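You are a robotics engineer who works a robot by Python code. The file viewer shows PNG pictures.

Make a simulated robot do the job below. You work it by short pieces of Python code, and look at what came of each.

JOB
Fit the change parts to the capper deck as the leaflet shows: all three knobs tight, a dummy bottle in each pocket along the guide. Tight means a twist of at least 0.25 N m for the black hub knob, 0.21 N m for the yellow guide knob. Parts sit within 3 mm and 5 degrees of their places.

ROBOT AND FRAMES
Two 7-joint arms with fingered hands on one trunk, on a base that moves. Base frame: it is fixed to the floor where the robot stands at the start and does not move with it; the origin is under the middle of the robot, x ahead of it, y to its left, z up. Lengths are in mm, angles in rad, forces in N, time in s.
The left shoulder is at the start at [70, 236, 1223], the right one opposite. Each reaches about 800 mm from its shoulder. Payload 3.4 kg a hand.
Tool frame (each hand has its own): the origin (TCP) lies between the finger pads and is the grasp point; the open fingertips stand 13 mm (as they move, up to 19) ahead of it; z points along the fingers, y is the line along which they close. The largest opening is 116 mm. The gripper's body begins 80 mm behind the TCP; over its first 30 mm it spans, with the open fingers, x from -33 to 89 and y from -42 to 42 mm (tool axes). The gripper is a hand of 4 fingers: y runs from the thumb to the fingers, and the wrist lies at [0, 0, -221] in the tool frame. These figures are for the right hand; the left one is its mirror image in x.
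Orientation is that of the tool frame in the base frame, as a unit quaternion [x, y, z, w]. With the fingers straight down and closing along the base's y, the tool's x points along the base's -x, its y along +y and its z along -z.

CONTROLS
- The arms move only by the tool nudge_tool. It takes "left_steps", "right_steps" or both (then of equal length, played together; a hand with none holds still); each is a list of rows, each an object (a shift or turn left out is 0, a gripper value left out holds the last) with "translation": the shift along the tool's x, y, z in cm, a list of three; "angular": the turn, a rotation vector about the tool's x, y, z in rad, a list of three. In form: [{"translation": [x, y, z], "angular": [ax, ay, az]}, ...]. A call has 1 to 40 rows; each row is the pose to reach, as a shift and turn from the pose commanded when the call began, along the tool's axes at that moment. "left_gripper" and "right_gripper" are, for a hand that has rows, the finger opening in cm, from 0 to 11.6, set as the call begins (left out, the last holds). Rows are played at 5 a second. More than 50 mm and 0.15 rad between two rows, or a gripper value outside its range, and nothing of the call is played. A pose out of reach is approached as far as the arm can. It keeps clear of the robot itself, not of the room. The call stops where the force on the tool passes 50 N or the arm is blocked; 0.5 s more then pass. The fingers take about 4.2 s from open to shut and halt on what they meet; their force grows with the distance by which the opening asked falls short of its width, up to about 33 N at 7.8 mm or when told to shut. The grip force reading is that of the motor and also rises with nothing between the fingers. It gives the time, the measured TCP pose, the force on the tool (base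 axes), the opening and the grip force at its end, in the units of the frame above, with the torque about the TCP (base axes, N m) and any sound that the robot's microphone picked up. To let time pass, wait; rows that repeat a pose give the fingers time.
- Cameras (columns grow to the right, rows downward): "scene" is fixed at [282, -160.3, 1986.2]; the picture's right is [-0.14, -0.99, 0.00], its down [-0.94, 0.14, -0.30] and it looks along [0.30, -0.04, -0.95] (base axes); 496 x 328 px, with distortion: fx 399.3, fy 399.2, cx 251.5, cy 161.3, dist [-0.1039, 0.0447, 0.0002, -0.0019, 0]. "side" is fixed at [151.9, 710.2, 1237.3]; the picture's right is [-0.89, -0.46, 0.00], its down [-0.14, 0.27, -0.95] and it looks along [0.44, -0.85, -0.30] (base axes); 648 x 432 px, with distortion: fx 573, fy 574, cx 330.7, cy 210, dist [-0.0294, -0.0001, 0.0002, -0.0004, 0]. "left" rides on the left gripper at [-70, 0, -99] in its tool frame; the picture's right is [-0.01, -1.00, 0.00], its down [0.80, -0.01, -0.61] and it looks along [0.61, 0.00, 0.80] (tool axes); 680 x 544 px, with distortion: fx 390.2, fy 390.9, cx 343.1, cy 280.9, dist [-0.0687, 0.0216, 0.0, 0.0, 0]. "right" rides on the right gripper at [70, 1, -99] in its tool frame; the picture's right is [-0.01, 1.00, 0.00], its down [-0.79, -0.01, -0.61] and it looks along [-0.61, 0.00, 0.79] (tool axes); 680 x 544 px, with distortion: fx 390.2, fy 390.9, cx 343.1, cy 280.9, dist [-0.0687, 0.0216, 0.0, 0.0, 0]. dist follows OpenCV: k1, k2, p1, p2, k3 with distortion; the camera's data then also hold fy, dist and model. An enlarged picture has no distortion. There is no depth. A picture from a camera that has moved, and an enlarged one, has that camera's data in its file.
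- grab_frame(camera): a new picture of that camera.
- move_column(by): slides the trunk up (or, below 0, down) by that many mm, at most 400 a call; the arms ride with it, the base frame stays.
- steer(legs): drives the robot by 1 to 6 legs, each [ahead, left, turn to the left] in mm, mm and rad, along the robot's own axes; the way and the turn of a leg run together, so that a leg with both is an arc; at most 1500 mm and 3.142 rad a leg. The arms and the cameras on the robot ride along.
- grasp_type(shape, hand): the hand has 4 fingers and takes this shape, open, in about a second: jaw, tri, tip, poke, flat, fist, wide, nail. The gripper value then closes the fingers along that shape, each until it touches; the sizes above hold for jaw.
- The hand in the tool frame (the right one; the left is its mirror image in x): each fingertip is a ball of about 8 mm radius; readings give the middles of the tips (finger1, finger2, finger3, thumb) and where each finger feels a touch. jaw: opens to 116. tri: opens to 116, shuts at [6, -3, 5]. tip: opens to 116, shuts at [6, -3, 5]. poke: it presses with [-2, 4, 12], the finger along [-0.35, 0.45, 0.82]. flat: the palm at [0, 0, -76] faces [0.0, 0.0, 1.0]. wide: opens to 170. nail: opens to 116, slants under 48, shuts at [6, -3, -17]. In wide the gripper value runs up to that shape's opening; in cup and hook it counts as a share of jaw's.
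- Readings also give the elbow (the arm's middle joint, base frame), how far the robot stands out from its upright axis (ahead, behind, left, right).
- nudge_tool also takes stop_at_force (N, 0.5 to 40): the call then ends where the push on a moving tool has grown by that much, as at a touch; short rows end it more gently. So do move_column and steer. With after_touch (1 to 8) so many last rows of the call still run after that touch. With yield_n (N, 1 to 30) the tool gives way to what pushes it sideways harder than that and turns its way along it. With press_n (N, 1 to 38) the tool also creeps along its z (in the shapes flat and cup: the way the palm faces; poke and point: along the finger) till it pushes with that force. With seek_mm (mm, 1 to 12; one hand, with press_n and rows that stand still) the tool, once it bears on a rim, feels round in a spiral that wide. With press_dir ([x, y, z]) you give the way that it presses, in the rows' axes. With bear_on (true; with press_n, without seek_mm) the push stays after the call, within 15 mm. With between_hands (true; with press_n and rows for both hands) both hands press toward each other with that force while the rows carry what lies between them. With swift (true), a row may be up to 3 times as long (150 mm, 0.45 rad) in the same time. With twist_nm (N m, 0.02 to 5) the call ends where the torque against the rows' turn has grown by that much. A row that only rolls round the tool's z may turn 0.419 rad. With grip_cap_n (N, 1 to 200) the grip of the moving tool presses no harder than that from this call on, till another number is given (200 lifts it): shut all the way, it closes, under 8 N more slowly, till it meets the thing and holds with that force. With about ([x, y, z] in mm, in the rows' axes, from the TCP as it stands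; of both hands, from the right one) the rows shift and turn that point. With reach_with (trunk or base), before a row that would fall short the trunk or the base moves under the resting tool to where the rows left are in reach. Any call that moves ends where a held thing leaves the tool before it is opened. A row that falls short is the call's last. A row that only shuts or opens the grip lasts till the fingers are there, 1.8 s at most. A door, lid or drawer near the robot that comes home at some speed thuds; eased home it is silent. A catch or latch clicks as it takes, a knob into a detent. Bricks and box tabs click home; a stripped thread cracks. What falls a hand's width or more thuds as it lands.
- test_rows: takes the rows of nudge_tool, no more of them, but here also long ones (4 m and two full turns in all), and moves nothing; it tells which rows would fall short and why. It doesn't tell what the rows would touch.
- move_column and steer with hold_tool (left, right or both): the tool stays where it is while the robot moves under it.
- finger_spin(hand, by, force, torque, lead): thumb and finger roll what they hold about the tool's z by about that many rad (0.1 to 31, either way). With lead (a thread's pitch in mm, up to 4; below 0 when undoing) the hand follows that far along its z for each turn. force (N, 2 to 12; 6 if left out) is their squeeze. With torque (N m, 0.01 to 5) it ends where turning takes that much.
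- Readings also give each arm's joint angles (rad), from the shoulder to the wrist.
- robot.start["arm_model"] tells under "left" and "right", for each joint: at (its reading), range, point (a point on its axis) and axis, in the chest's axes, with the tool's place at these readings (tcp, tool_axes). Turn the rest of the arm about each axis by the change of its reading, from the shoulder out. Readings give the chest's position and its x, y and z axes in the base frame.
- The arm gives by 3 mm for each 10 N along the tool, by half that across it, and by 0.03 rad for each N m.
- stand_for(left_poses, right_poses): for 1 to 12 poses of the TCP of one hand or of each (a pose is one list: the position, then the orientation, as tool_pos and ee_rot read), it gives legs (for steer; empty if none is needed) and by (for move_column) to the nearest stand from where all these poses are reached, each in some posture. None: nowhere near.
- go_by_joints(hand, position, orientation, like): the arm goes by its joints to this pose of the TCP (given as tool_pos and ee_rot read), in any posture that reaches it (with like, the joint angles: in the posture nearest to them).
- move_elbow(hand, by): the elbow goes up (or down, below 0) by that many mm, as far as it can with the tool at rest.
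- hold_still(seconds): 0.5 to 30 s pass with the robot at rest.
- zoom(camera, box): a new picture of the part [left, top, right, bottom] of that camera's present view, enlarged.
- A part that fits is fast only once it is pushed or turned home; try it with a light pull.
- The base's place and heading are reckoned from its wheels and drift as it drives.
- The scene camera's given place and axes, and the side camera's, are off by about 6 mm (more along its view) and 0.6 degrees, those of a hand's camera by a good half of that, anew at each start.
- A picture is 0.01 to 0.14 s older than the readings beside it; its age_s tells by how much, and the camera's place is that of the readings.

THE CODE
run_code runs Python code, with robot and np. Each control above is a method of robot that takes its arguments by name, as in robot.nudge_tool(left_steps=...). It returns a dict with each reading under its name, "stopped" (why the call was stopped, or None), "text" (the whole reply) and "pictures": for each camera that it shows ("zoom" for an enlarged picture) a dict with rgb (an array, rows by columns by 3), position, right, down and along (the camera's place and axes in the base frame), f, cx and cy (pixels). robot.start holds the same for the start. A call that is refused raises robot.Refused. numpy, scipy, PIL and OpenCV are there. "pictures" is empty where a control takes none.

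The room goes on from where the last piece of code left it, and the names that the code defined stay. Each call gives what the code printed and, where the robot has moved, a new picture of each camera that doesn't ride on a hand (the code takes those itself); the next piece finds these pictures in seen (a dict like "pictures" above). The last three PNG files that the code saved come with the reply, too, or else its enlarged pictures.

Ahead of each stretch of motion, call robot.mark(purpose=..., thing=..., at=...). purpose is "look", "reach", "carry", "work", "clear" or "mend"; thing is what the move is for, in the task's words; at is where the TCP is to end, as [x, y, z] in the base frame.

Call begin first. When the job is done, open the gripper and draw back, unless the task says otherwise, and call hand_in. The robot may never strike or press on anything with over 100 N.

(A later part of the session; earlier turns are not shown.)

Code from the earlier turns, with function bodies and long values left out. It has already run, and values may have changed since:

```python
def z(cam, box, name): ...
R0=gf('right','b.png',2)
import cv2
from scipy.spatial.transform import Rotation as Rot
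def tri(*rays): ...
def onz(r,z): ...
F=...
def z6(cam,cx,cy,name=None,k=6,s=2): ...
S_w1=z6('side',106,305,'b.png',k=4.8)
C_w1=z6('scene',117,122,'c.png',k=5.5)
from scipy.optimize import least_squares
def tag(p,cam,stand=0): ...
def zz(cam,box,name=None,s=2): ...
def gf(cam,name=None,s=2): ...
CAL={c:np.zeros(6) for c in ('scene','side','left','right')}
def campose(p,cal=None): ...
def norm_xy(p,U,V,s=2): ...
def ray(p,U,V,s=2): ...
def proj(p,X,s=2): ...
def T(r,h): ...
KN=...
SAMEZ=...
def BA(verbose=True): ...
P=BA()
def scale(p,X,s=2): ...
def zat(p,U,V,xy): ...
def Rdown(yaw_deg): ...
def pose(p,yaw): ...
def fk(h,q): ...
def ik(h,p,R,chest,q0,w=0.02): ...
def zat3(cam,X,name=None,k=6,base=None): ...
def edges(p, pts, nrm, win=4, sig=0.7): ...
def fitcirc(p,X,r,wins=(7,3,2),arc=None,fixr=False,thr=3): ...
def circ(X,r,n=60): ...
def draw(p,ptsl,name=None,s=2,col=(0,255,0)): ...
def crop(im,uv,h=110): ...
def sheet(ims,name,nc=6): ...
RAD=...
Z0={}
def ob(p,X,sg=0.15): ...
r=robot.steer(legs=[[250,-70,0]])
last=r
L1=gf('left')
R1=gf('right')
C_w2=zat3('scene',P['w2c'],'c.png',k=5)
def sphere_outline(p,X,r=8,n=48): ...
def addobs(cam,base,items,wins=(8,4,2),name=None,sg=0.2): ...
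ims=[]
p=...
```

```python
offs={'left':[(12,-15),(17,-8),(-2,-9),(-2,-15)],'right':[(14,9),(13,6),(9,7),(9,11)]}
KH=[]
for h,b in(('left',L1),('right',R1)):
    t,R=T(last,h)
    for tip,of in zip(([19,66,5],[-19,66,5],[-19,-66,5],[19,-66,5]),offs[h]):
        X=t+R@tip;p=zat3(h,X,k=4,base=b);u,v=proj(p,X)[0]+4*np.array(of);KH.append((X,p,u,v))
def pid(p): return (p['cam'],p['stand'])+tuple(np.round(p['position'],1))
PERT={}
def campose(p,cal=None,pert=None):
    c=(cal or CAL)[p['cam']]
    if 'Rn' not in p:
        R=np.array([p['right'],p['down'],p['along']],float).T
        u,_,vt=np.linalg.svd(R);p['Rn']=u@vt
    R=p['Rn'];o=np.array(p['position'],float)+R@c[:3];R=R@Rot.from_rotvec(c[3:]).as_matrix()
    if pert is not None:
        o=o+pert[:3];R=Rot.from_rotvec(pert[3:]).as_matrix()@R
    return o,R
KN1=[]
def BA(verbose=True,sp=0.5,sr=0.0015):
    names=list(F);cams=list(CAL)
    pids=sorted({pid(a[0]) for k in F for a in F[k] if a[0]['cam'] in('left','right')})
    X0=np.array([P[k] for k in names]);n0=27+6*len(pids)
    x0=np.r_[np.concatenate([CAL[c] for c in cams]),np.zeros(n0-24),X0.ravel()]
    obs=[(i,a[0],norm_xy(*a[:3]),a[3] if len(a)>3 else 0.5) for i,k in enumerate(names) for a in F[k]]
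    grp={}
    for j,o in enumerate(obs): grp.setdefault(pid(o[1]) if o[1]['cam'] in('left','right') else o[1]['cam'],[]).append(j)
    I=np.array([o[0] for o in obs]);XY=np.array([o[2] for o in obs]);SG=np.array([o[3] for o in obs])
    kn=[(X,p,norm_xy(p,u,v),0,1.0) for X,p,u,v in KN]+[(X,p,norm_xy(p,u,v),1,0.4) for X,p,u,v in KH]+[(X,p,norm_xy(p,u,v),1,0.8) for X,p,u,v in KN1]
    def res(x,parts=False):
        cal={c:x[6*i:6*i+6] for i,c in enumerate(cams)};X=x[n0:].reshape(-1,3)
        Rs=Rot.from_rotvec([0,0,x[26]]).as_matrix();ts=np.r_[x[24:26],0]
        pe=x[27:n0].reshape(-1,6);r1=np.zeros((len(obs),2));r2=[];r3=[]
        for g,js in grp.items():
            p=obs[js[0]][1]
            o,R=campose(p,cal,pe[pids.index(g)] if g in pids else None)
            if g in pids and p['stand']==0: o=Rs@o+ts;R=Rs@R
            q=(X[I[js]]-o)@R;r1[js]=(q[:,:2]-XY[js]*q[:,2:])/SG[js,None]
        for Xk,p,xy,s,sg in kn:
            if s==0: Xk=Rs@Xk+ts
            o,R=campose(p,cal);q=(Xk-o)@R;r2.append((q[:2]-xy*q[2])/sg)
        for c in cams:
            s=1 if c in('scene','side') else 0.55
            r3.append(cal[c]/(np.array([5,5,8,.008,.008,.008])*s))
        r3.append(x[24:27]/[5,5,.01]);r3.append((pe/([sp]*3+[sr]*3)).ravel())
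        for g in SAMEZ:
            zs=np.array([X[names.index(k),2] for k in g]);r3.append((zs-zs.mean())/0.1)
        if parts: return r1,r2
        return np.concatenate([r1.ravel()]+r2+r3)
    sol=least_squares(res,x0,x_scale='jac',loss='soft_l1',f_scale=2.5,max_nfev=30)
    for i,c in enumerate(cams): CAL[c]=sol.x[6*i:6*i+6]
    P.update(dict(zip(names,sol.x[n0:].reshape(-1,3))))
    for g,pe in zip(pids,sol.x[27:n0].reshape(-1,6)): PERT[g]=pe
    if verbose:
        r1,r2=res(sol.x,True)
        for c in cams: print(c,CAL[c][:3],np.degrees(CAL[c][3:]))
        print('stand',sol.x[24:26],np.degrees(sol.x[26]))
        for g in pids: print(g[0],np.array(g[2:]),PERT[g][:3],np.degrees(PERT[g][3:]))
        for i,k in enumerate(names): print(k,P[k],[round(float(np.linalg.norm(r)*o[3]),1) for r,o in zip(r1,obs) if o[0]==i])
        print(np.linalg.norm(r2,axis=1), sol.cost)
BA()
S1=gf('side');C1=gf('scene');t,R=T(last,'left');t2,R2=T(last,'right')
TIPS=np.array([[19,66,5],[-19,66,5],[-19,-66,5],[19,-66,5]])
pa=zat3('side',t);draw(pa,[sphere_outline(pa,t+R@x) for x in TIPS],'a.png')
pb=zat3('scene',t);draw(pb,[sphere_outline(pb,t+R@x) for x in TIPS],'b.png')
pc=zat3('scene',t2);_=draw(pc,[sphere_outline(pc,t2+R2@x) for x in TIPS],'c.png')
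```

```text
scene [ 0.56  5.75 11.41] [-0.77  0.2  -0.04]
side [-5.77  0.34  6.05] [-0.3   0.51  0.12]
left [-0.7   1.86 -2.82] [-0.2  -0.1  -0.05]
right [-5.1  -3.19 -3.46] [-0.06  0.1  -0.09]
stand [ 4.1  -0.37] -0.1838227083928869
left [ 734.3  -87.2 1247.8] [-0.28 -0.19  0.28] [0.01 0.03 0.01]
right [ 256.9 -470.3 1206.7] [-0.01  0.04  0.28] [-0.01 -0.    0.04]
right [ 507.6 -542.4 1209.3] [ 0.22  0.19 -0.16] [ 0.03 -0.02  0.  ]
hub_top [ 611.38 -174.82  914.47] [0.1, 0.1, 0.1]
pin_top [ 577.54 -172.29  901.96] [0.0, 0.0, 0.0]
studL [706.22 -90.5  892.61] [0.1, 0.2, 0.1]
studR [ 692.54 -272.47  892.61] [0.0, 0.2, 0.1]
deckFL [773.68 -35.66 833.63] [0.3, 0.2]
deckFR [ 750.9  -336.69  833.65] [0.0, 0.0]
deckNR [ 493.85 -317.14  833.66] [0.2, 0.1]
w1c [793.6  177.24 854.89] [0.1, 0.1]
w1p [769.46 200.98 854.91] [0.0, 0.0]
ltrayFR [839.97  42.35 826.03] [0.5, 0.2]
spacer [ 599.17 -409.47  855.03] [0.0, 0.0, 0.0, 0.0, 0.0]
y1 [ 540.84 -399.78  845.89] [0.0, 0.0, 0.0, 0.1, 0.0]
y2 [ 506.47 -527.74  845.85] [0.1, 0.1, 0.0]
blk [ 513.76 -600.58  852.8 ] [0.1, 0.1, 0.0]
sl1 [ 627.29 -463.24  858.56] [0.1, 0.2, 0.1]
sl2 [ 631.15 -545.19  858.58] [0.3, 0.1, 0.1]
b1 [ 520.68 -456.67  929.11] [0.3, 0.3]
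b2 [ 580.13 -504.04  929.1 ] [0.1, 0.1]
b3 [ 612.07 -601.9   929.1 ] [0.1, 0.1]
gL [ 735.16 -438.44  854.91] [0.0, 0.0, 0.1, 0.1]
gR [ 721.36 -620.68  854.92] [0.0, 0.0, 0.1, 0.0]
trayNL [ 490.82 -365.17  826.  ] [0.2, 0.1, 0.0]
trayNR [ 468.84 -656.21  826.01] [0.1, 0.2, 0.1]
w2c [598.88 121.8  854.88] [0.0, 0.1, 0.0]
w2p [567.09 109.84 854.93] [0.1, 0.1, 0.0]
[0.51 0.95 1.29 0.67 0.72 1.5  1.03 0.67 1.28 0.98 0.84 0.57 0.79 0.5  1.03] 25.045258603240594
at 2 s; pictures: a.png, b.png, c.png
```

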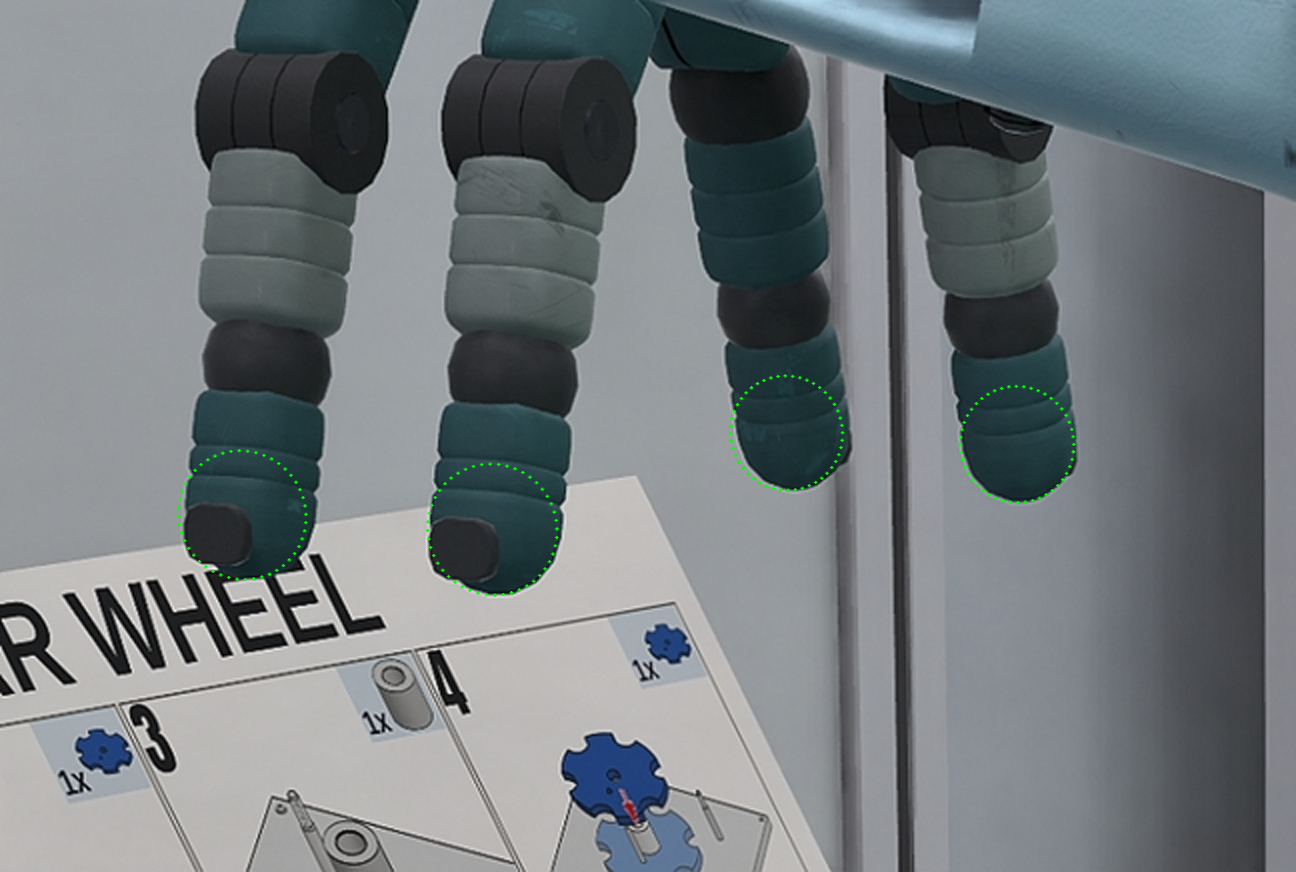

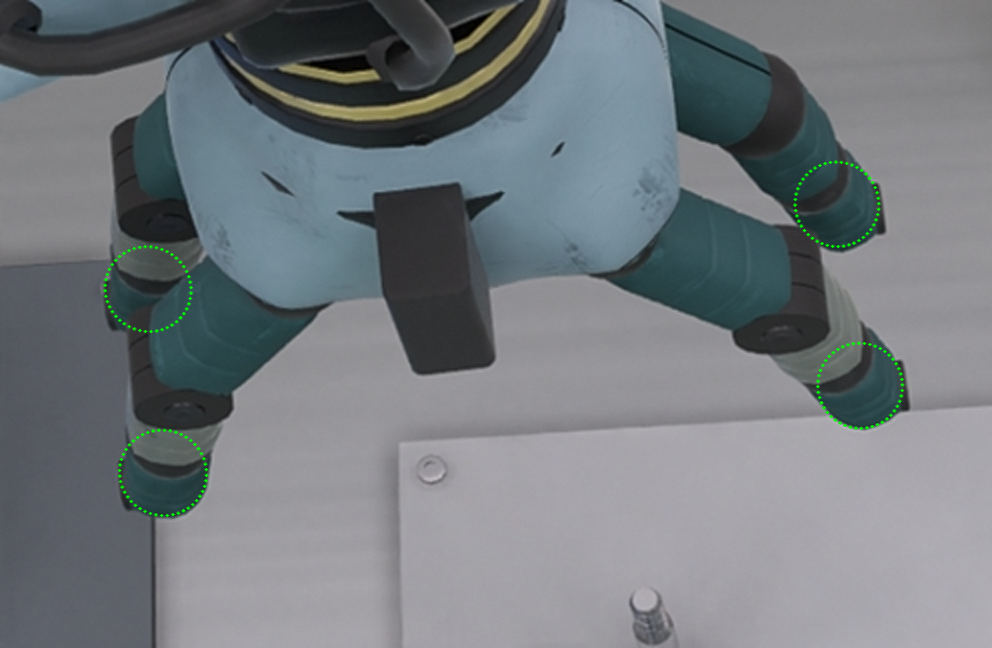

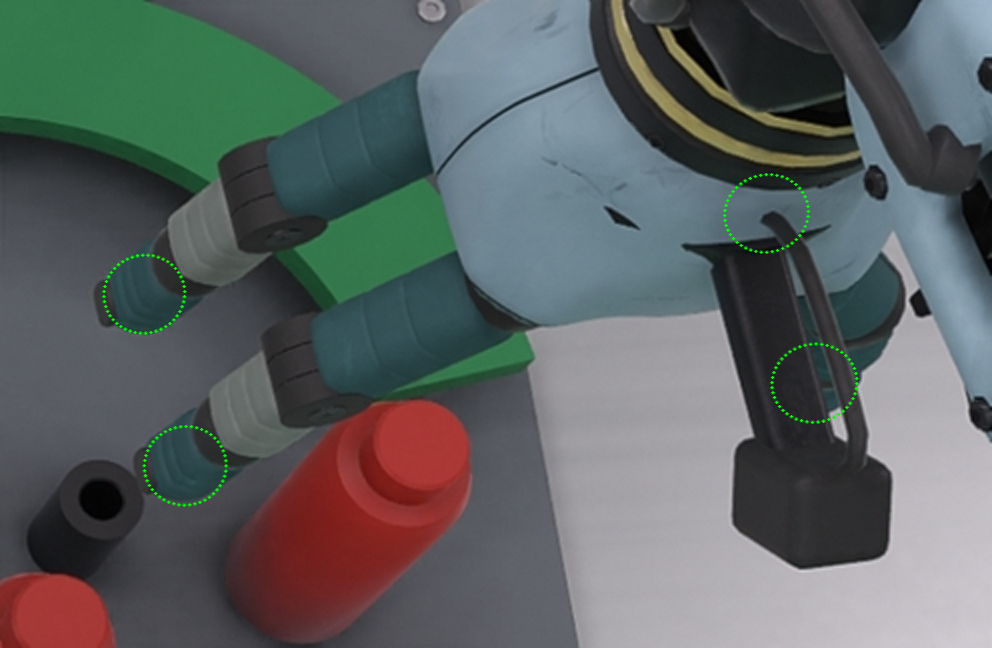

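```python
for x,of in zip(TIPS,[(2,-1),(5,-1),(4,0),(1,0)]): KN1.append((t+R@x,pa,*(proj(pa,t+R@x)[0]+of)))
for x,of in zip(TIPS,[(1,1),None,(2,3),(1,0)]):
    if of: KN1.append((t+R@x,pb,*(proj(pb,t+R@x)[0]+of)))
for x,of in zip(TIPS[:2],[(1,-3),(0,-2)]): KN1.append((t2+R2@x,pc,*(proj(pc,t2+R2@x)[0]+of)))
BA(False)
def wheel_model(Rw=85,rp=20.5,dp=85,holes=True):
    pts=[];nr=[]
    for k in range(6):
        a0=np.radians(60*k)
        for a in np.radians(np.arange(16,44.1,1.5))+a0:
            n=np.array([np.cos(a),np.sin(a),0]);pts.append(Rw*n);nr.append(n)
        c=dp*np.array([np.cos(a0),np.sin(a0),0])
        for a in np.radians(np.arange(105,255.1,7.5))+a0:
            n=np.array([np.cos(a),np.sin(a),0]);pts.append(c+rp*n);nr.append(-n)
    if holes:
      for c,r in(((0,0,0),10.5),((34,0,0),4.6)):
        for a in np.radians(np.arange(0,360,10)):
            n=np.array([np.cos(a),np.sin(a),0]);pts.append(np.array(c)+r*n);nr.append(-n)
    return np.array(pts),np.array(nr)
def Rz(d): return Rot.from_euler('z',d,degrees=True).as_matrix()
def fitmodel(ps,model,x,free=(0,1,3),wins=(8,4,2),thr=2.5):
    # x = [X,Y,Z,yaw_deg,tiltx_deg,tilty_deg]
    M,N=model;x=np.array(x,float);free=list(free)
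    def tf(x):
        R=Rot.from_rotvec(np.radians([x[4],x[5],0])).as_matrix()@Rz(x[3]);return M@R.T+x[:3],N@R.T
    for w in wins:
        E=[edges(p,*tf(x),w) for p in ps]
        def f(y):
            xx=x.copy();xx[free]=y;W=tf(xx)[0]
            return np.concatenate([(((proj(p,W,1)-e)*n).sum(1))[s>thr] for p,(e,n,s) in zip(ps,E)])
        so=least_squares(f,x[free],loss='cauchy',f_scale=0.4);x[free]=so.x
    return x,tf(x)[0],round(float(np.median(np.abs(so.fun))),2),int((np.abs(so.fun)<0.6).sum())
S_w2=zat3('side',P['w2c'],k=4.5)
for Rw,rp in((85,20.5),(84.7,20.3),(85,20.2),(85,20)):
    print(Rw,rp,[fitmodel(ps,wheel_model(Rw,rp),np.r_[P[k],a,0,0],free=range(6))[i] for ps,k,a in(([C_w2,S_w2],'w2c',200.6),([C_w1,S_w1],'w1c',135.5)) for i in(0,2,3)])
robot.mark(purpose='reach',thing='star wheel',at=[599,122,840])
r=robot.grasp_type(shape='wide',hand='left');last=r
print(r['left_fingertips'],r['left_opening'])
t,R=T(last,'left')
pa=zat3('side',t+[0,0,30],'a.png',k=4);pb=zat3('scene',t+[0,0,30],'b.png',k=4)
```

```text
85 20.5 [array([599.28, 122.07, 854.71, 200.33,  -0.03,  -0.04]), 0.28, 413, array([794.2 , 177.38, 854.81, 135.35,   0.01,  -0.07]), 0.26, 459]
84.7 20.3 [array([599.22, 122.21, 854.76, 200.69,  -0.11,  -0.14]), 0.25, 490, array([794.14, 177.42, 854.86, 135.65,  -0.02,  -0.19]), 0.25, 528]
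85 20.2 [array([599.26, 122.12, 854.72, 200.66,  -0.04,  -0.03]), 0.25, 523, array([794.19, 177.41, 854.83, 135.64,  -0.01,  -0.06]), 0.25, 588]
85 20 [array([599.25, 122.11, 854.72, 200.64,   0.  ,  -0.04]), 0.24, 555, array([794.18, 177.41, 854.83, 135.63,   0.02,  -0.04]), 0.24, 610]
[[-18.4, 91.9, -11.8], [19.3, 92.1, -12.5], [18.3, -91.7, -12.0], [-19.0, -94.1, -12.3]] 167.8
at 3 s; pictures: scene, side, a.png, b.png
```

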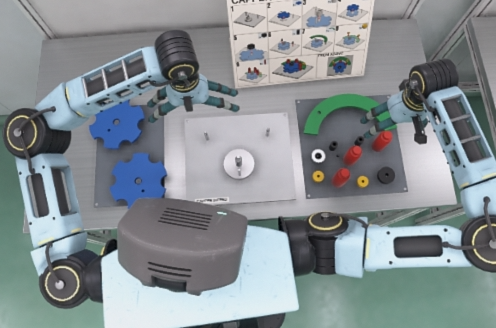

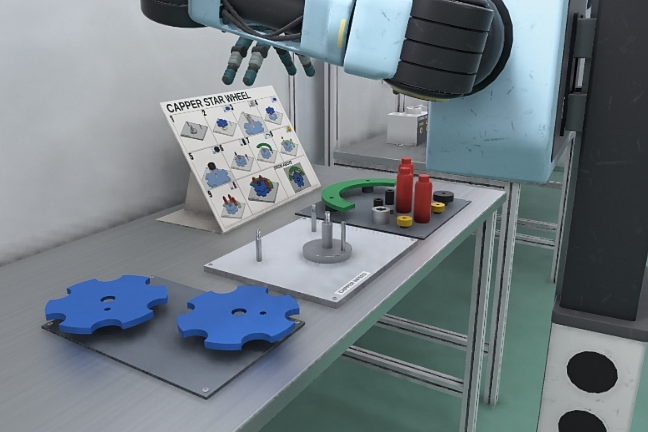

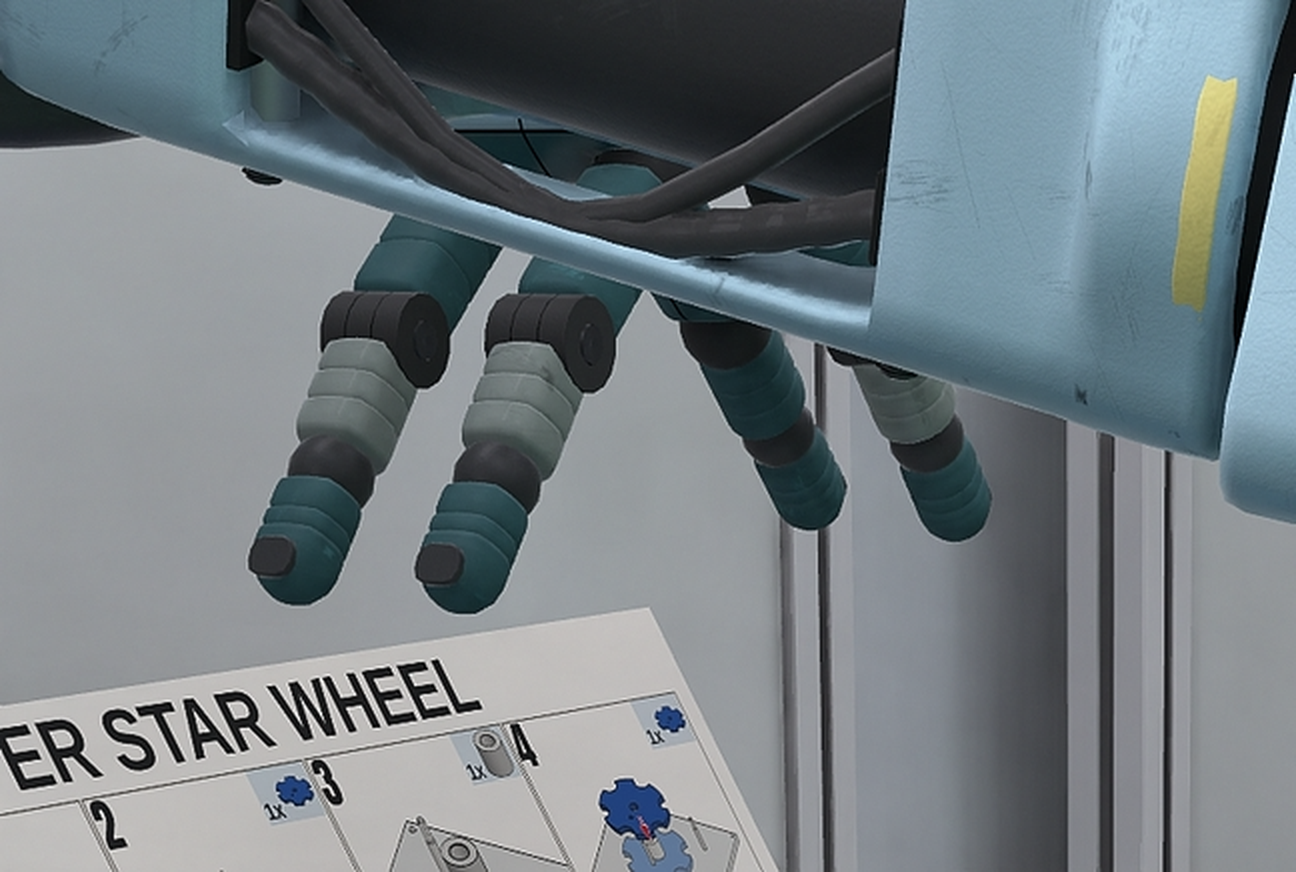

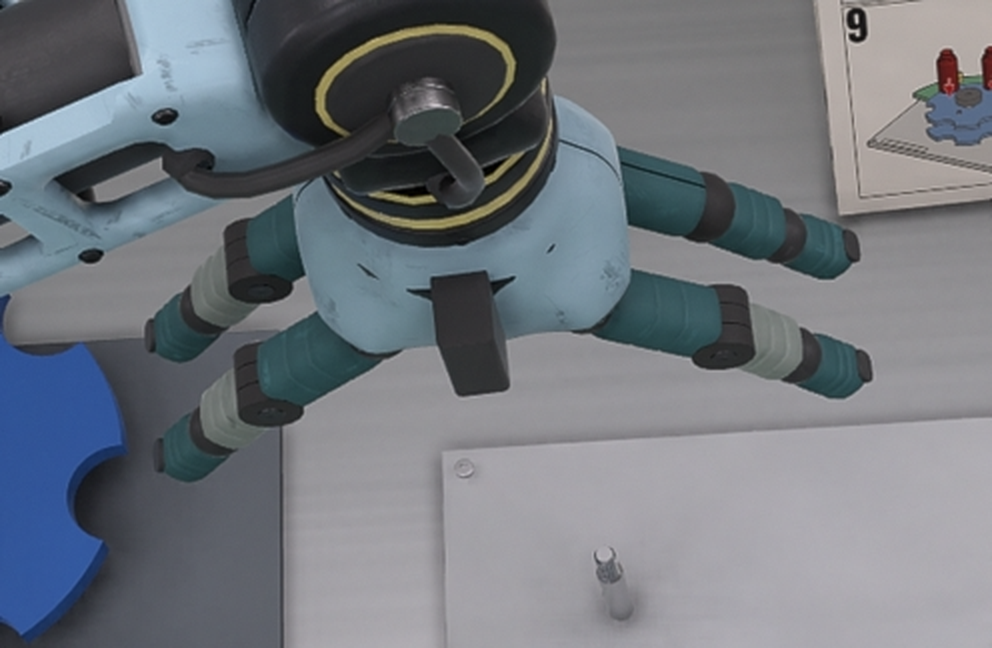

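```python
for nm,a,b in(('PIP',(551,340),(270,385)),('DIP',(497,478),(222,428)),('tip',(467,572),(190,452))):
    X,e=tri(ray(pa,*a),ray(pb,*b));print(nm,R.T@(X-t),e)
def onx(r,t,R,x):
    o,d=r;o=R.T@(o-t);d=R.T@d;return o+d*(x-o[0])/d[0]
for a in((551,340),(497,478),(467,572)): print(onx(ray(pa,*a),t,R,19))
pj=KN1[0][1]
for a in((540,125),(512,370),(495,530)): print('jaw',onx(ray(pj,*a),t,R,19))
print(last['text'])
```

```text
PIP [ 19.41  61.06 -51.43] [0.3, 0.3]
DIP [ 19.01  79.46 -27.57] [0.5, 0.5]
tip [ 18.8   91.37 -12.01] [0.4, 0.4]
[ 19.    61.   -51.57]
[ 19.    80.3  -27.85]
[ 19.    91.07 -11.83]
jaw [ 19.    50.01 -45.02]
jaw [ 19.    58.24 -15.71]
jaw [19.   63.34  3.53]
time: 3.1
left_tool_pos: [665.9, -87.0, 1148.3]
left_ee_rot: [0.002, 1.0, 0.001, -0.001]
left_ft_force: [0.1, -0.3, 0.2]
left_wrist_torque: [0.0, 0.02, 0.02]
left_opening: 167.8
left_gripper_force: 0.1
left_shape: wide
left_fingertips: [[-18.4, 91.9, -11.8], [19.3, 92.1, -12.5], [18.3, -91.7, -12.0], [-19.0, -94.1, -12.3]]
left_joint angles: [1.789, 0.232, -1.356, 1.592, -1.346, 1.827, -0.161]
left_elbow: [590.3, 198.3, 1287.3]
right_tool_pos: [580.4, -547.2, 1107.9]
right_ee_rot: [0.002, 1.0, 0.001, -0.001]
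right_ft_force: [0.3, 1.7, 0.4]
right_wrist_torque: [0.01, -0.01, 0.0]
right_opening: 115.7
right_gripper_force: 0.2
right_shape: jaw
right_fingertips: [[19.7, 65.5, 5.2], [-18.7, 66.5, 4.8], [-19.0, -65.2, 4.5], [19.1, -65.9, 4.9]]
right_joint angles: [0.693, 2.023, -0.581, 1.99, -1.192, 1.576, 1.719]
right_elbow: [274.2, -558.7, 1320.6]
trunk travel left (down, up): [-729.0, 211.0]
robot x, y, heading: [258.5, -69.4, -0.004]
stands out: [507.0, 263.0, 332.0, 557.0]
chest position: [258.1, -73.8, 1222.0]
chest axes: [[1.0, -0.004, -0.0023], [0.004, 1.0, 0.0017], [0.0023, -0.0017, 1.0]]
at 3 s; pictures: none, as the robot has not moved
```

```python
from scipy.spatial.transform import Slerp
def rd():
    r=robot.grab_frame(camera='scene');return r
def plan(t0,R0,wps,v=40,w=0.13,blend=40,n=None,rot=(0,1)):
    # wps: list of positions; last item (pos,R). corner-rounded path, eased timing
    pts=[np.array(t0,float)]+[np.array(x,float) for x in wps[:-1]]+[np.array(wps[-1][0],float)];R1=wps[-1][1]
    path=[pts[0]]
    for i in range(1,len(pts)-1):
        a,b,c=pts[i-1:i+2];la,lc=np.linalg.norm(a-b),np.linalg.norm(c-b)
        bl=blend[i-1] if hasattr(blend,'__len__') else blend
        A=b+(a-b)/la*min(bl,la*(0.5 if i>1 else 1));C=b+(c-b)/lc*min(bl,lc*(0.5 if i<len(pts)-2 else 1))
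        path+=[(1-s)**2*A+2*s*(1-s)*b+s*s*C for s in np.linspace(0,1,12)]
    path=np.array(path+[pts[-1]]);L=np.r_[0,np.cumsum(np.linalg.norm(np.diff(path,axis=0),axis=1)+1e-9)]
    rv=Rot.from_matrix(R0.T@R1).as_rotvec();ang=np.linalg.norm(rv)
    def prof(N):
        u=np.linspace(0,1,N+1);vel=np.minimum(1,np.minimum((np.arange(N)+.7)/2.5,(N-np.arange(N)-.4)/3));s=np.r_[0,np.cumsum(vel)];s/=s[-1]
        return s,np.clip((s-rot[0])/(rot[1]-rot[0]),0,1)
    N=n or 1
    while not n:
        s,sr=prof(N)
        if np.diff(s).max()*L[-1]<=v and np.diff(sr).max()*ang<=w: break
        N+=1
    s,sr=prof(N)
    return [{'translation':list(R0.T@(np.array([np.interp(a*L[-1],L,path[:,j]) for j in range(3)])-t0)/10),'angular':list(rv*b)} for a,b in zip(s[1:],sr[1:])]
def yaw_of(R): return np.degrees(np.arctan2(-R[0,1],R[1,1]))
def show(r,h):
    t,R=T(r,h)
    print(f"t={r['time']} {h} pos{t} yaw {yaw_of(R):.2f} zaxis{R[:2,2]*1000} F{r[h+'_ft_force']} M{r[h+'_wrist_torque']} open {r[h+'_opening']} gf {r[h+'_gripper_force']} q{r[h+'_joint angles']} stopped={r['stopped']}")
    for ln in r['text'].split('\n'):
        if not any(ln.startswith(k) for k in robot.start if k!='stopped') and ln.strip(): print('   ',ln)
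def nud(h,rows,grip=None,**kw):
    global last
    a={h+'_steps':rows}
    if grip is not None: a[h+'_gripper']=grip/10
    last=robot.nudge_tool(**a,**kw);show(last,h);return last
def go(h,wps,grip=None,v=40,w=0.13,blend=40,rot=(0,1),n=None,test=False,**kw):
    t0,R0=T(last,h);rows=plan(t0,R0,wps,v,w,blend,n,rot)
    if test: print(len(rows),robot.test_rows(**{h+'_steps':rows})['text']);return
    return nud(h,rows,grip,**kw)
def still(n): return [{'translation':[0,0,0],'angular':[0,0,0]}]*n
W2=np.array([599.25,122.11,854.75]);Rg=Rdown(-9.36);G=W2+Rg@[24,0,7]
robot.mark(purpose='reach',thing='star wheel',at=list(G))
wp=[G+[0,0,150],(G+[0,0,35],Rg)]
go('left',wp,test=True,blend=100)
go('left',wp,blend=100)
L2=gf('left');x=np.r_[W2,200.64,0,0];WM=wheel_model(85,20)
_=draw(L2,[WM[0]@Rz(200.64).T+W2],'a.png')
```

```text
12 every row is in reach
left fingertips at the last pose, as now bent (base frame): [[609.0, 214.0, 895.0], [571.0, 220.0, 895.0], [541.0, 39.0, 895.0], [578.0, 31.0, 897.0]]
t=6.3 left pos[575.  126.9 882. ] yaw -9.64 zaxis[-1.99  0.17] F[0.0, 0.1, 0.1] M[0.02, 0.02, 0.01] open 168.4 gf 0.0 q[1.283, 1.14, -1.733, 2.347, -1.962, 1.36, -0.475] stopped=None
    left joints allow a turn about the tool's z of: [2.618, -3.491]
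at 6 s; pictures: scene, side, a.png
```

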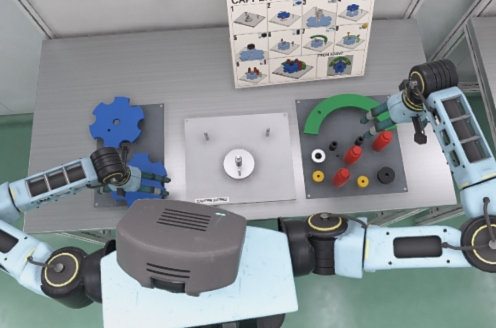

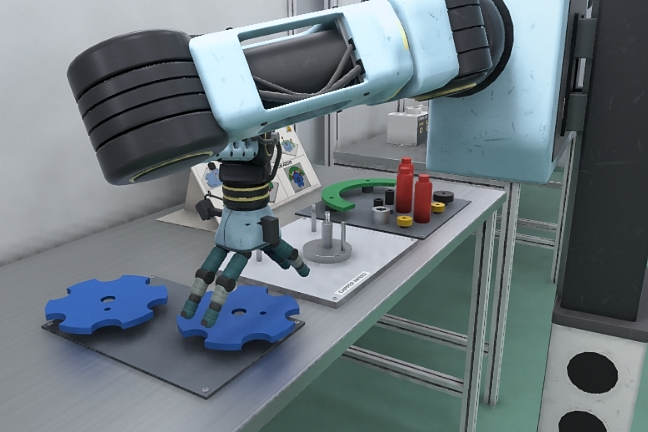

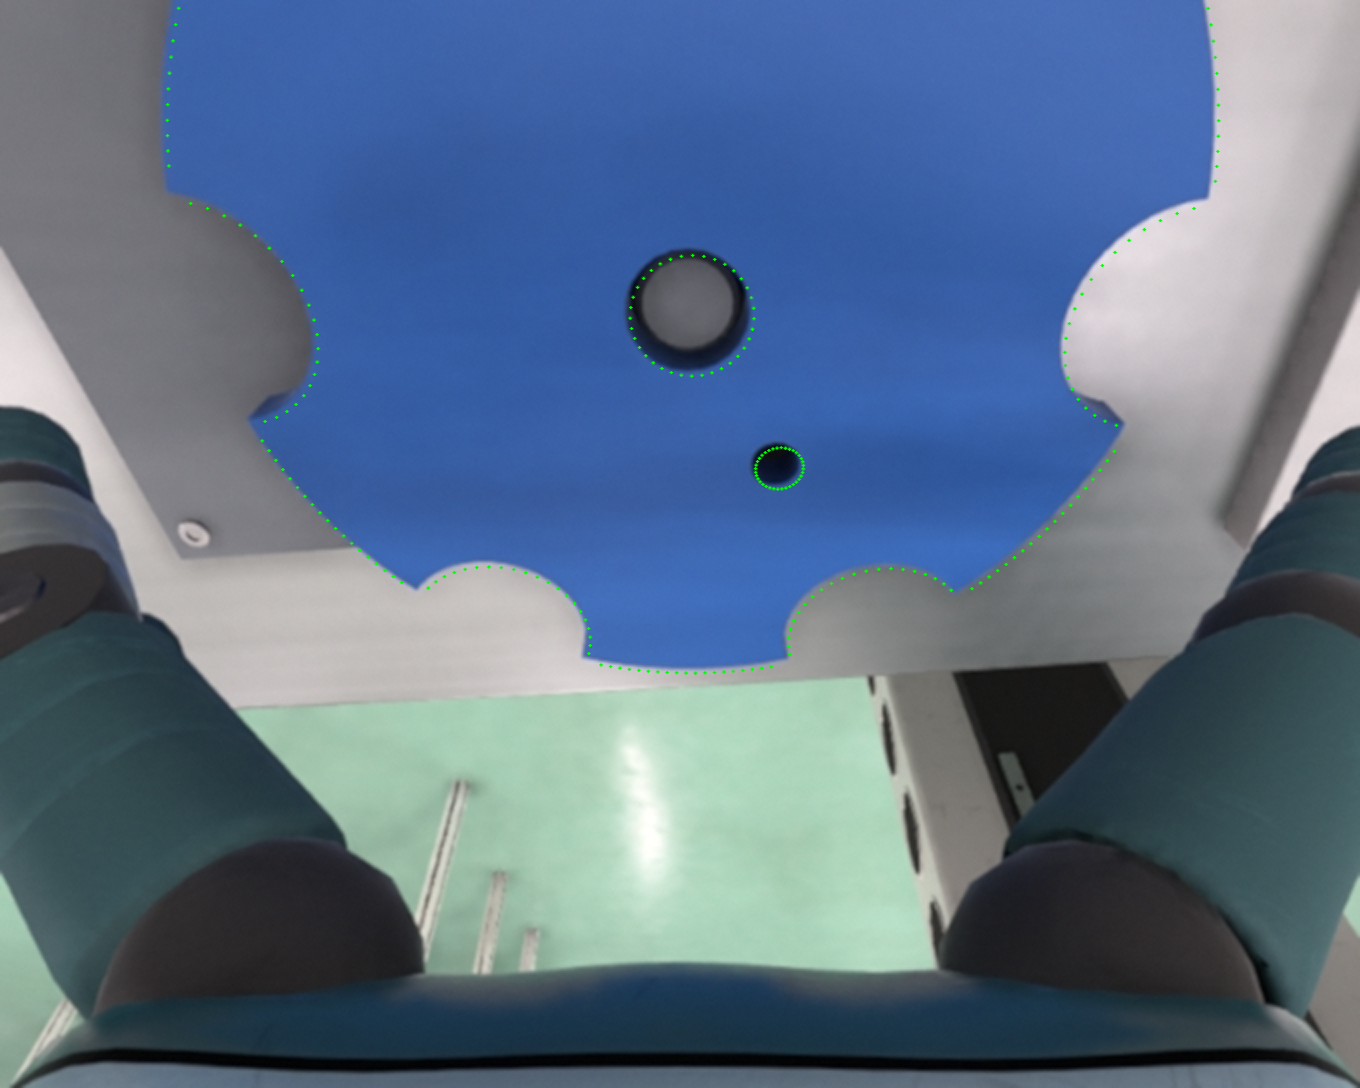

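```python
def wheelobs(p,x,pref,ks,sg=0.12):
    xx,W,e,n=fitmodel([p],WM,x,free=range(6),wins=(6,3,2));print(p['cam'],xx,e,n)
    R=Rot.from_rotvec(np.radians([xx[4],xx[5],0])).as_matrix()@Rz(xx[3])
    for k in ks:
        X=xx[:3]+R@Rz(60*k)@[70,0,0];nm=f'{pref}_{k}';P.setdefault(nm,X);F.setdefault(nm,[]).append(ob(p,X,sg))
    return xx
for p in (C_w2,S_w2,L2): xx=wheelobs(p,np.r_[W2,200.64,0,0],'w2',(4,5,0,1))
F['w2c'].append(ob(L2,xx[:3],0.12))
SAMEZ[-1]+=['w2_4','w2_5','w2_0','w2_1']
BA()
xx=fitmodel([L2],WM,np.r_[P['w2c'],200.64,0,0],free=range(6))[0];print(xx)
```

```text
scene [599.68 122.48 853.42 200.69   0.01   0.2 ] 0.01 253
side [599.67 121.53 854.35 200.64  -0.01  -0.08] 0.23 308
left [600.21 122.78 854.41 200.55  -0.05  -0.09] 0.23 225
scene [-0.05  5.83 10.96] [-0.76  0.21  0.05]
side [-7.84  0.4   5.27] [-0.31  0.61  0.14]
left [-0.56  1.95 -2.83] [-0.17 -0.14 -0.03]
right [-5.04 -3.14 -3.48] [-0.03  0.07 -0.06]
stand [4.43 0.75] -0.2633668350213083
left [646.  114.6 980.7] [-0.47 -0.32  0.09] [-0.    0.03  0.05]
left [ 734.3  -87.2 1247.8] [-0.05  0.    0.31] [ 0.    0.01 -0.04]
right [ 256.9 -470.3 1206.7] [-0.04  0.    0.25] [-0.02 -0.01  0.06]
right [ 507.6 -542.4 1209.3] [ 0.14  0.19 -0.18] [ 0.04  0.   -0.03]
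hub_top [ 611.63 -174.53  914.19] [0.1, 0.1, 0.1]
pin_top [ 577.77 -171.93  901.68] [0.1, 0.1, 0.0]
studL [706.66 -90.3  892.31] [0.1, 0.2, 0.1]
studR [ 692.68 -272.39  892.32] [0.1, 0.2, 0.1]
deckFL [774.29 -35.51 833.27] [0.3, 0.2]
deckFR [ 750.99 -336.71  833.29] [0.0, 0.0]
deckNR [ 493.8  -316.75  833.31] [0.2, 0.1]
w1c [794.56 177.51 854.6 ] [0.1, 0.1]
w1p [770.44 201.31 854.62] [0.0, 0.0]
ltrayFR [840.76  42.45 825.67] [0.5, 0.2]
spacer [ 599.05 -409.32  854.66] [0.0, 0.0, 0.0, 0.0, 0.0]
y1 [ 540.69 -399.52  845.52] [0.0, 0.0, 0.0, 0.0, 0.1]
y2 [ 506.08 -527.51  845.48] [0.1, 0.1, 0.0]
blk [ 513.26 -600.4   852.42] [0.0, 0.1, 0.0]
sl1 [ 627.1  -463.17  858.18] [0.1, 0.2, 0.1]
sl2 [ 630.82 -545.18  858.2 ] [0.3, 0.0, 0.1]
b1 [ 520.42 -456.43  928.79] [0.3, 0.3]
b2 [ 579.83 -503.93  928.78] [0.1, 0.1]
b3 [ 611.63 -601.9   928.78] [0.1, 0.1]
gL [ 735.09 -438.54  854.51] [0.0, 0.0, 0.1, 0.0]
gR [ 720.98 -620.88  854.51] [0.0, 0.0, 0.1, 0.0]
trayNL [ 490.69 -364.79  825.64] [0.2, 0.1, 0.0]
trayNR [ 468.2  -655.99  825.64] [0.1, 0.2, 0.1]
w2c [599.61 122.34 854.6 ] [0.0, 0.0, 0.0, 0.0]
w2p [567.78 110.41 854.64] [0.1, 0.1, 0.0]
w2_4 [611.03 191.36 854.61] [0.0, 0.0, 0.0]
w2_5 [545.58 166.76 854.58] [0.0, 0.0, 0.0]
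w2_0 [534.17  97.75 854.59] [0.1, 0.1, 0.0]
w2_1 [588.21  53.33 854.62] [0.1, 0.0, 0.0]
[0.58 1.15 1.44 0.72 0.74 1.64 1.14 0.62 1.31 1.2  0.7  0.63 0.74 0.63 0.88 0.53 0.05 0.24 0.4  0.27 0.54 0.21 0.32 0.11] 28.462854983099962
[600.16 122.73 854.42 200.55  -0.03  -0.1 ]
at 6 s; pictures: none, as the robot has not moved
```

```python
W2=xx[:3].copy();Rg=Rdown(xx[3]-210);G=W2+Rg@[24,0,7.5]
robot.mark(purpose='reach',thing='star wheel',at=list(G))
go('left',[(G,Rg)],v=15)
nud('left',still(1),grip=120,grip_cap_n=20)
print(last['left_fingertips'])
L3=gf('left','a.png');pa=zat3('side',W2,'b.png',k=3.5)
print(fitmodel([L3],WM,xx,free=range(6))[::2],fitmodel([pa],WM,xx,free=range(6))[::2])
```

```text
t=8.3 left pos[576.3 125.8 848.8] yaw -9.06 zaxis[4.14 1.68] F[0.8, -0.6, 0.2] M[0.0, 0.03, -0.03] open 168.4 gf 0.1 q[1.211, 1.103, -1.773, 2.285, -2.056, 1.295, -0.457] stopped=None
    left joints allow a turn about the tool's z of: [2.618, -3.491]
t=9.5 left pos[575.3 125.2 851. ] yaw -9.06 zaxis[4.14 1.68] F[-1.1, 0.5, 5.2] M[0.02, 0.01, -0.07] open 140.7 gf 20.2 q[1.215, 1.105, -1.772, 2.286, -2.053, 1.299, -0.459] stopped=None
    left_mean force: [-0.28, 0.42, 1.91]
    left_touch: [[-16.0, 65.8, -4.6], [16.2, 72.7, -4.1], [15.2, -74.6, -4.7], [-16.9, -66.9, -4.9]]
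    right_mean force: [-0.02, -0.02, -0.25]
    left joints allow a turn about the tool's z of: [2.618, -3.491]
[[-18.6, 72.3, -0.1], [19.7, 78.4, -2.8], [18.7, -79.6, -3.8], [-18.9, -73.3, 0.6]]
(array([599.24, 122.61, 855.48, 200.7 ,  -0.25,  -1.24]), 0.22) (array([599.81, 121.8 , 854.78, 200.72,  -0.3 ,  -1.15]), 0.24)
at 10 s; pictures: scene, side, a.png, b.png
```

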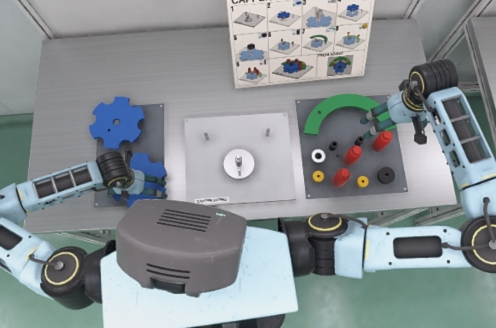

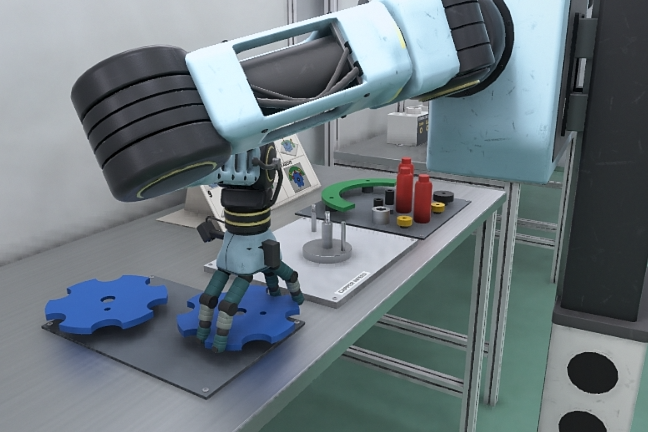

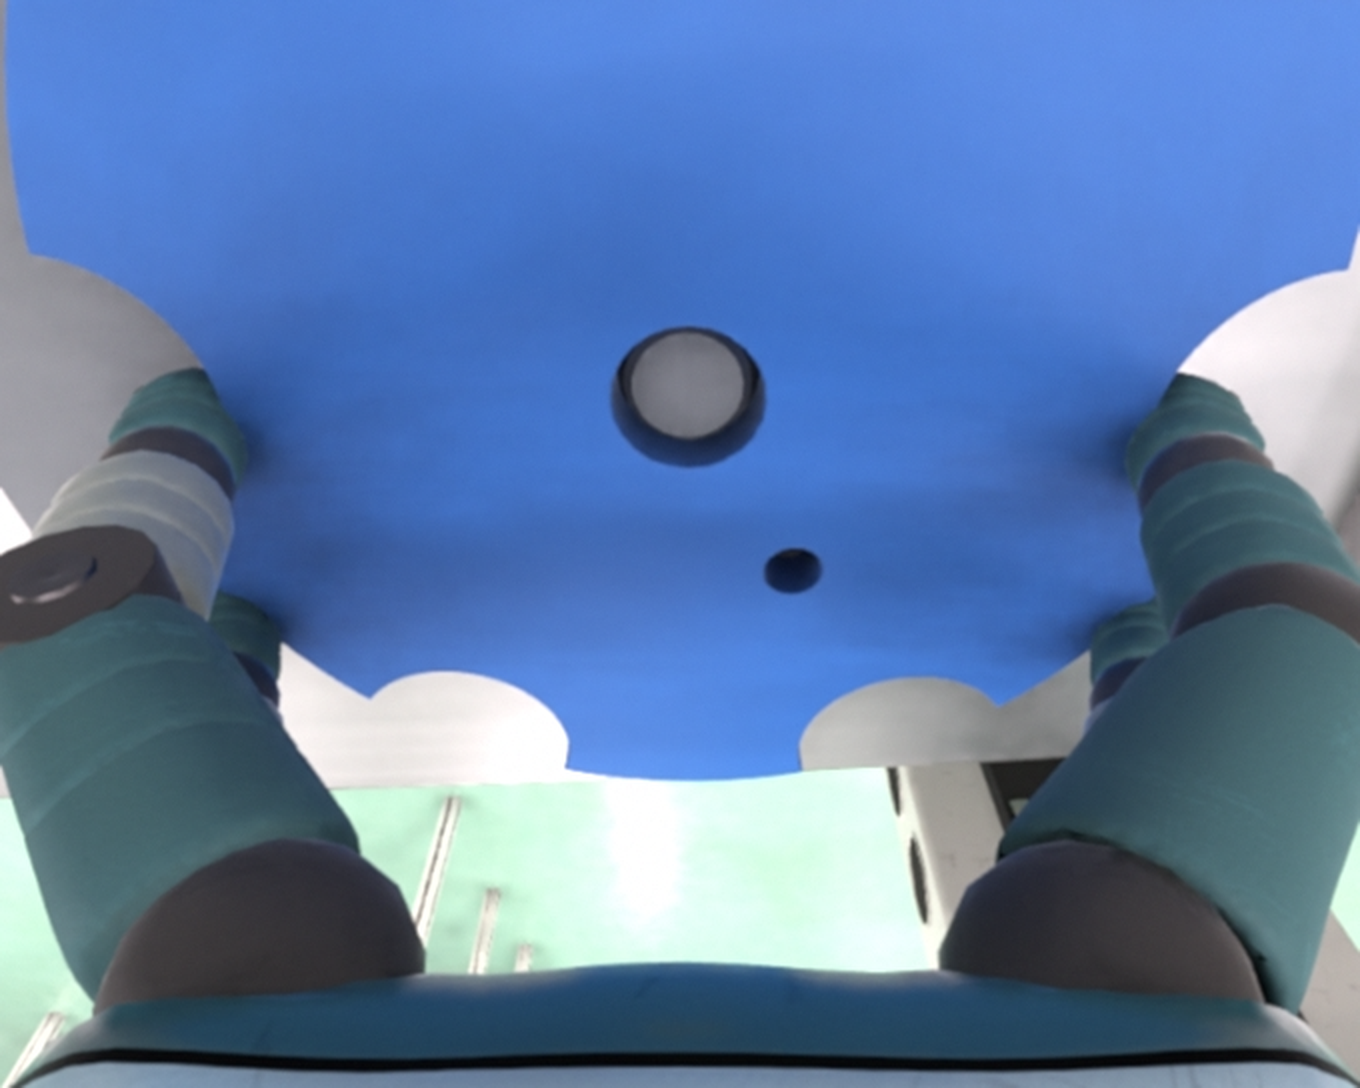

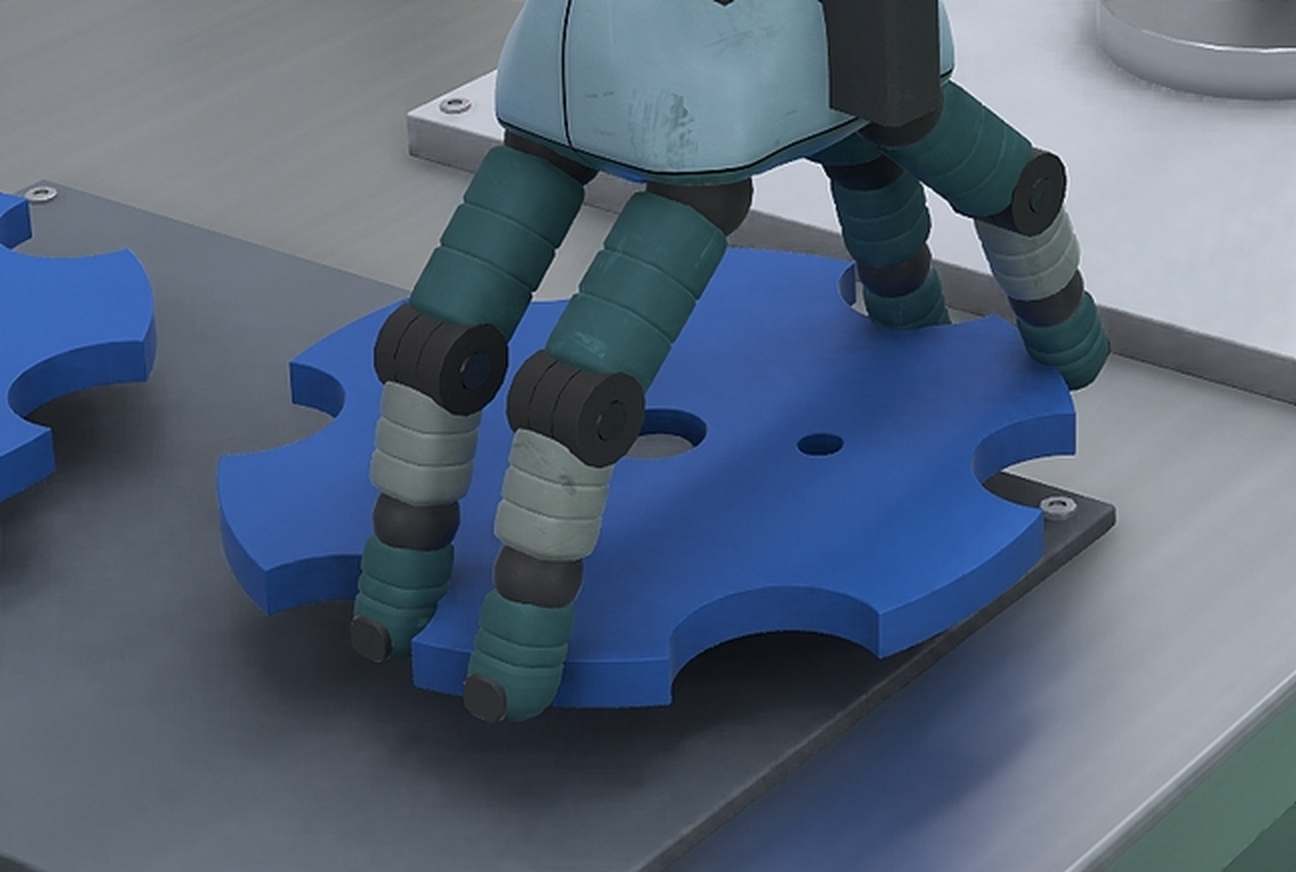

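```python
def x2T(x): return np.array(x[:3]),Rot.from_rotvec(np.radians([x[4],x[5],0])).as_matrix()@Rz(x[3])
def T2x(t,R):
    z=R[:,2];ax=np.cross([0,0,1],z);s=np.linalg.norm(ax);rv=ax/max(s,1e-12)*np.arcsin(s)
    Ry=Rot.from_rotvec(rv).as_matrix().T@R
    return np.r_[t,np.degrees(np.arctan2(Ry[1,0],Ry[0,0]))%360,np.degrees(rv[:2])]
def inhand(h,x):
    t,R=T(last,h);a,B=x2T(x);return R.T@(a-t),R.T@B
def held(h,ih):
    t,R=T(last,h);return T2x(t+R@ih[0],R@ih[1])
def tool_for(x,ih):
    a,B=x2T(x);R=B@ih[1].T;return a-R@ih[0],R
IH=inhand('left',fitmodel([L3],WM,xx,free=range(6))[0]);print(IH[0])
robot.mark(purpose='carry',thing='star wheel',at=[592,-161,852])
t,R=T(last,'left');go('left',[(t+[0,0,28],R)],v=14)
L4=gf('left');x4=fitmodel([L4],WM,held('left',IH),free=range(6),wins=(10,5,2));IH=inhand('left',x4[0]);print(x4[0],x4[2:],IH[0])
_=draw(L4,[x4[1]],'a.png')
```

```text
[-24.07   1.22  -4.39]
t=10.7 left pos[577.2 127.  876.3] yaw -9.06 zaxis[4.14 1.68] F[0.2, 0.0, -1.7] M[0.0, 0.07, 0.0] open 140.7 gf 19.9 q[1.257, 1.133, -1.728, 2.335, -1.984, 1.353, -0.466] stopped=None
    left_touch: [[-16.2, 65.5, -3.8], [15.9, 72.8, -3.2], [16.5, -73.4, -4.4], [-16.5, -67.5, -4.5]]
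    left joints allow a turn about the tool's z of: [2.618, -3.491]
[600.46 122.2  880.38 200.73  -0.31  -1.17] (0.19, 166) [-23.74  -1.06  -3.99]
at 11 s; pictures: scene, side, a.png
```

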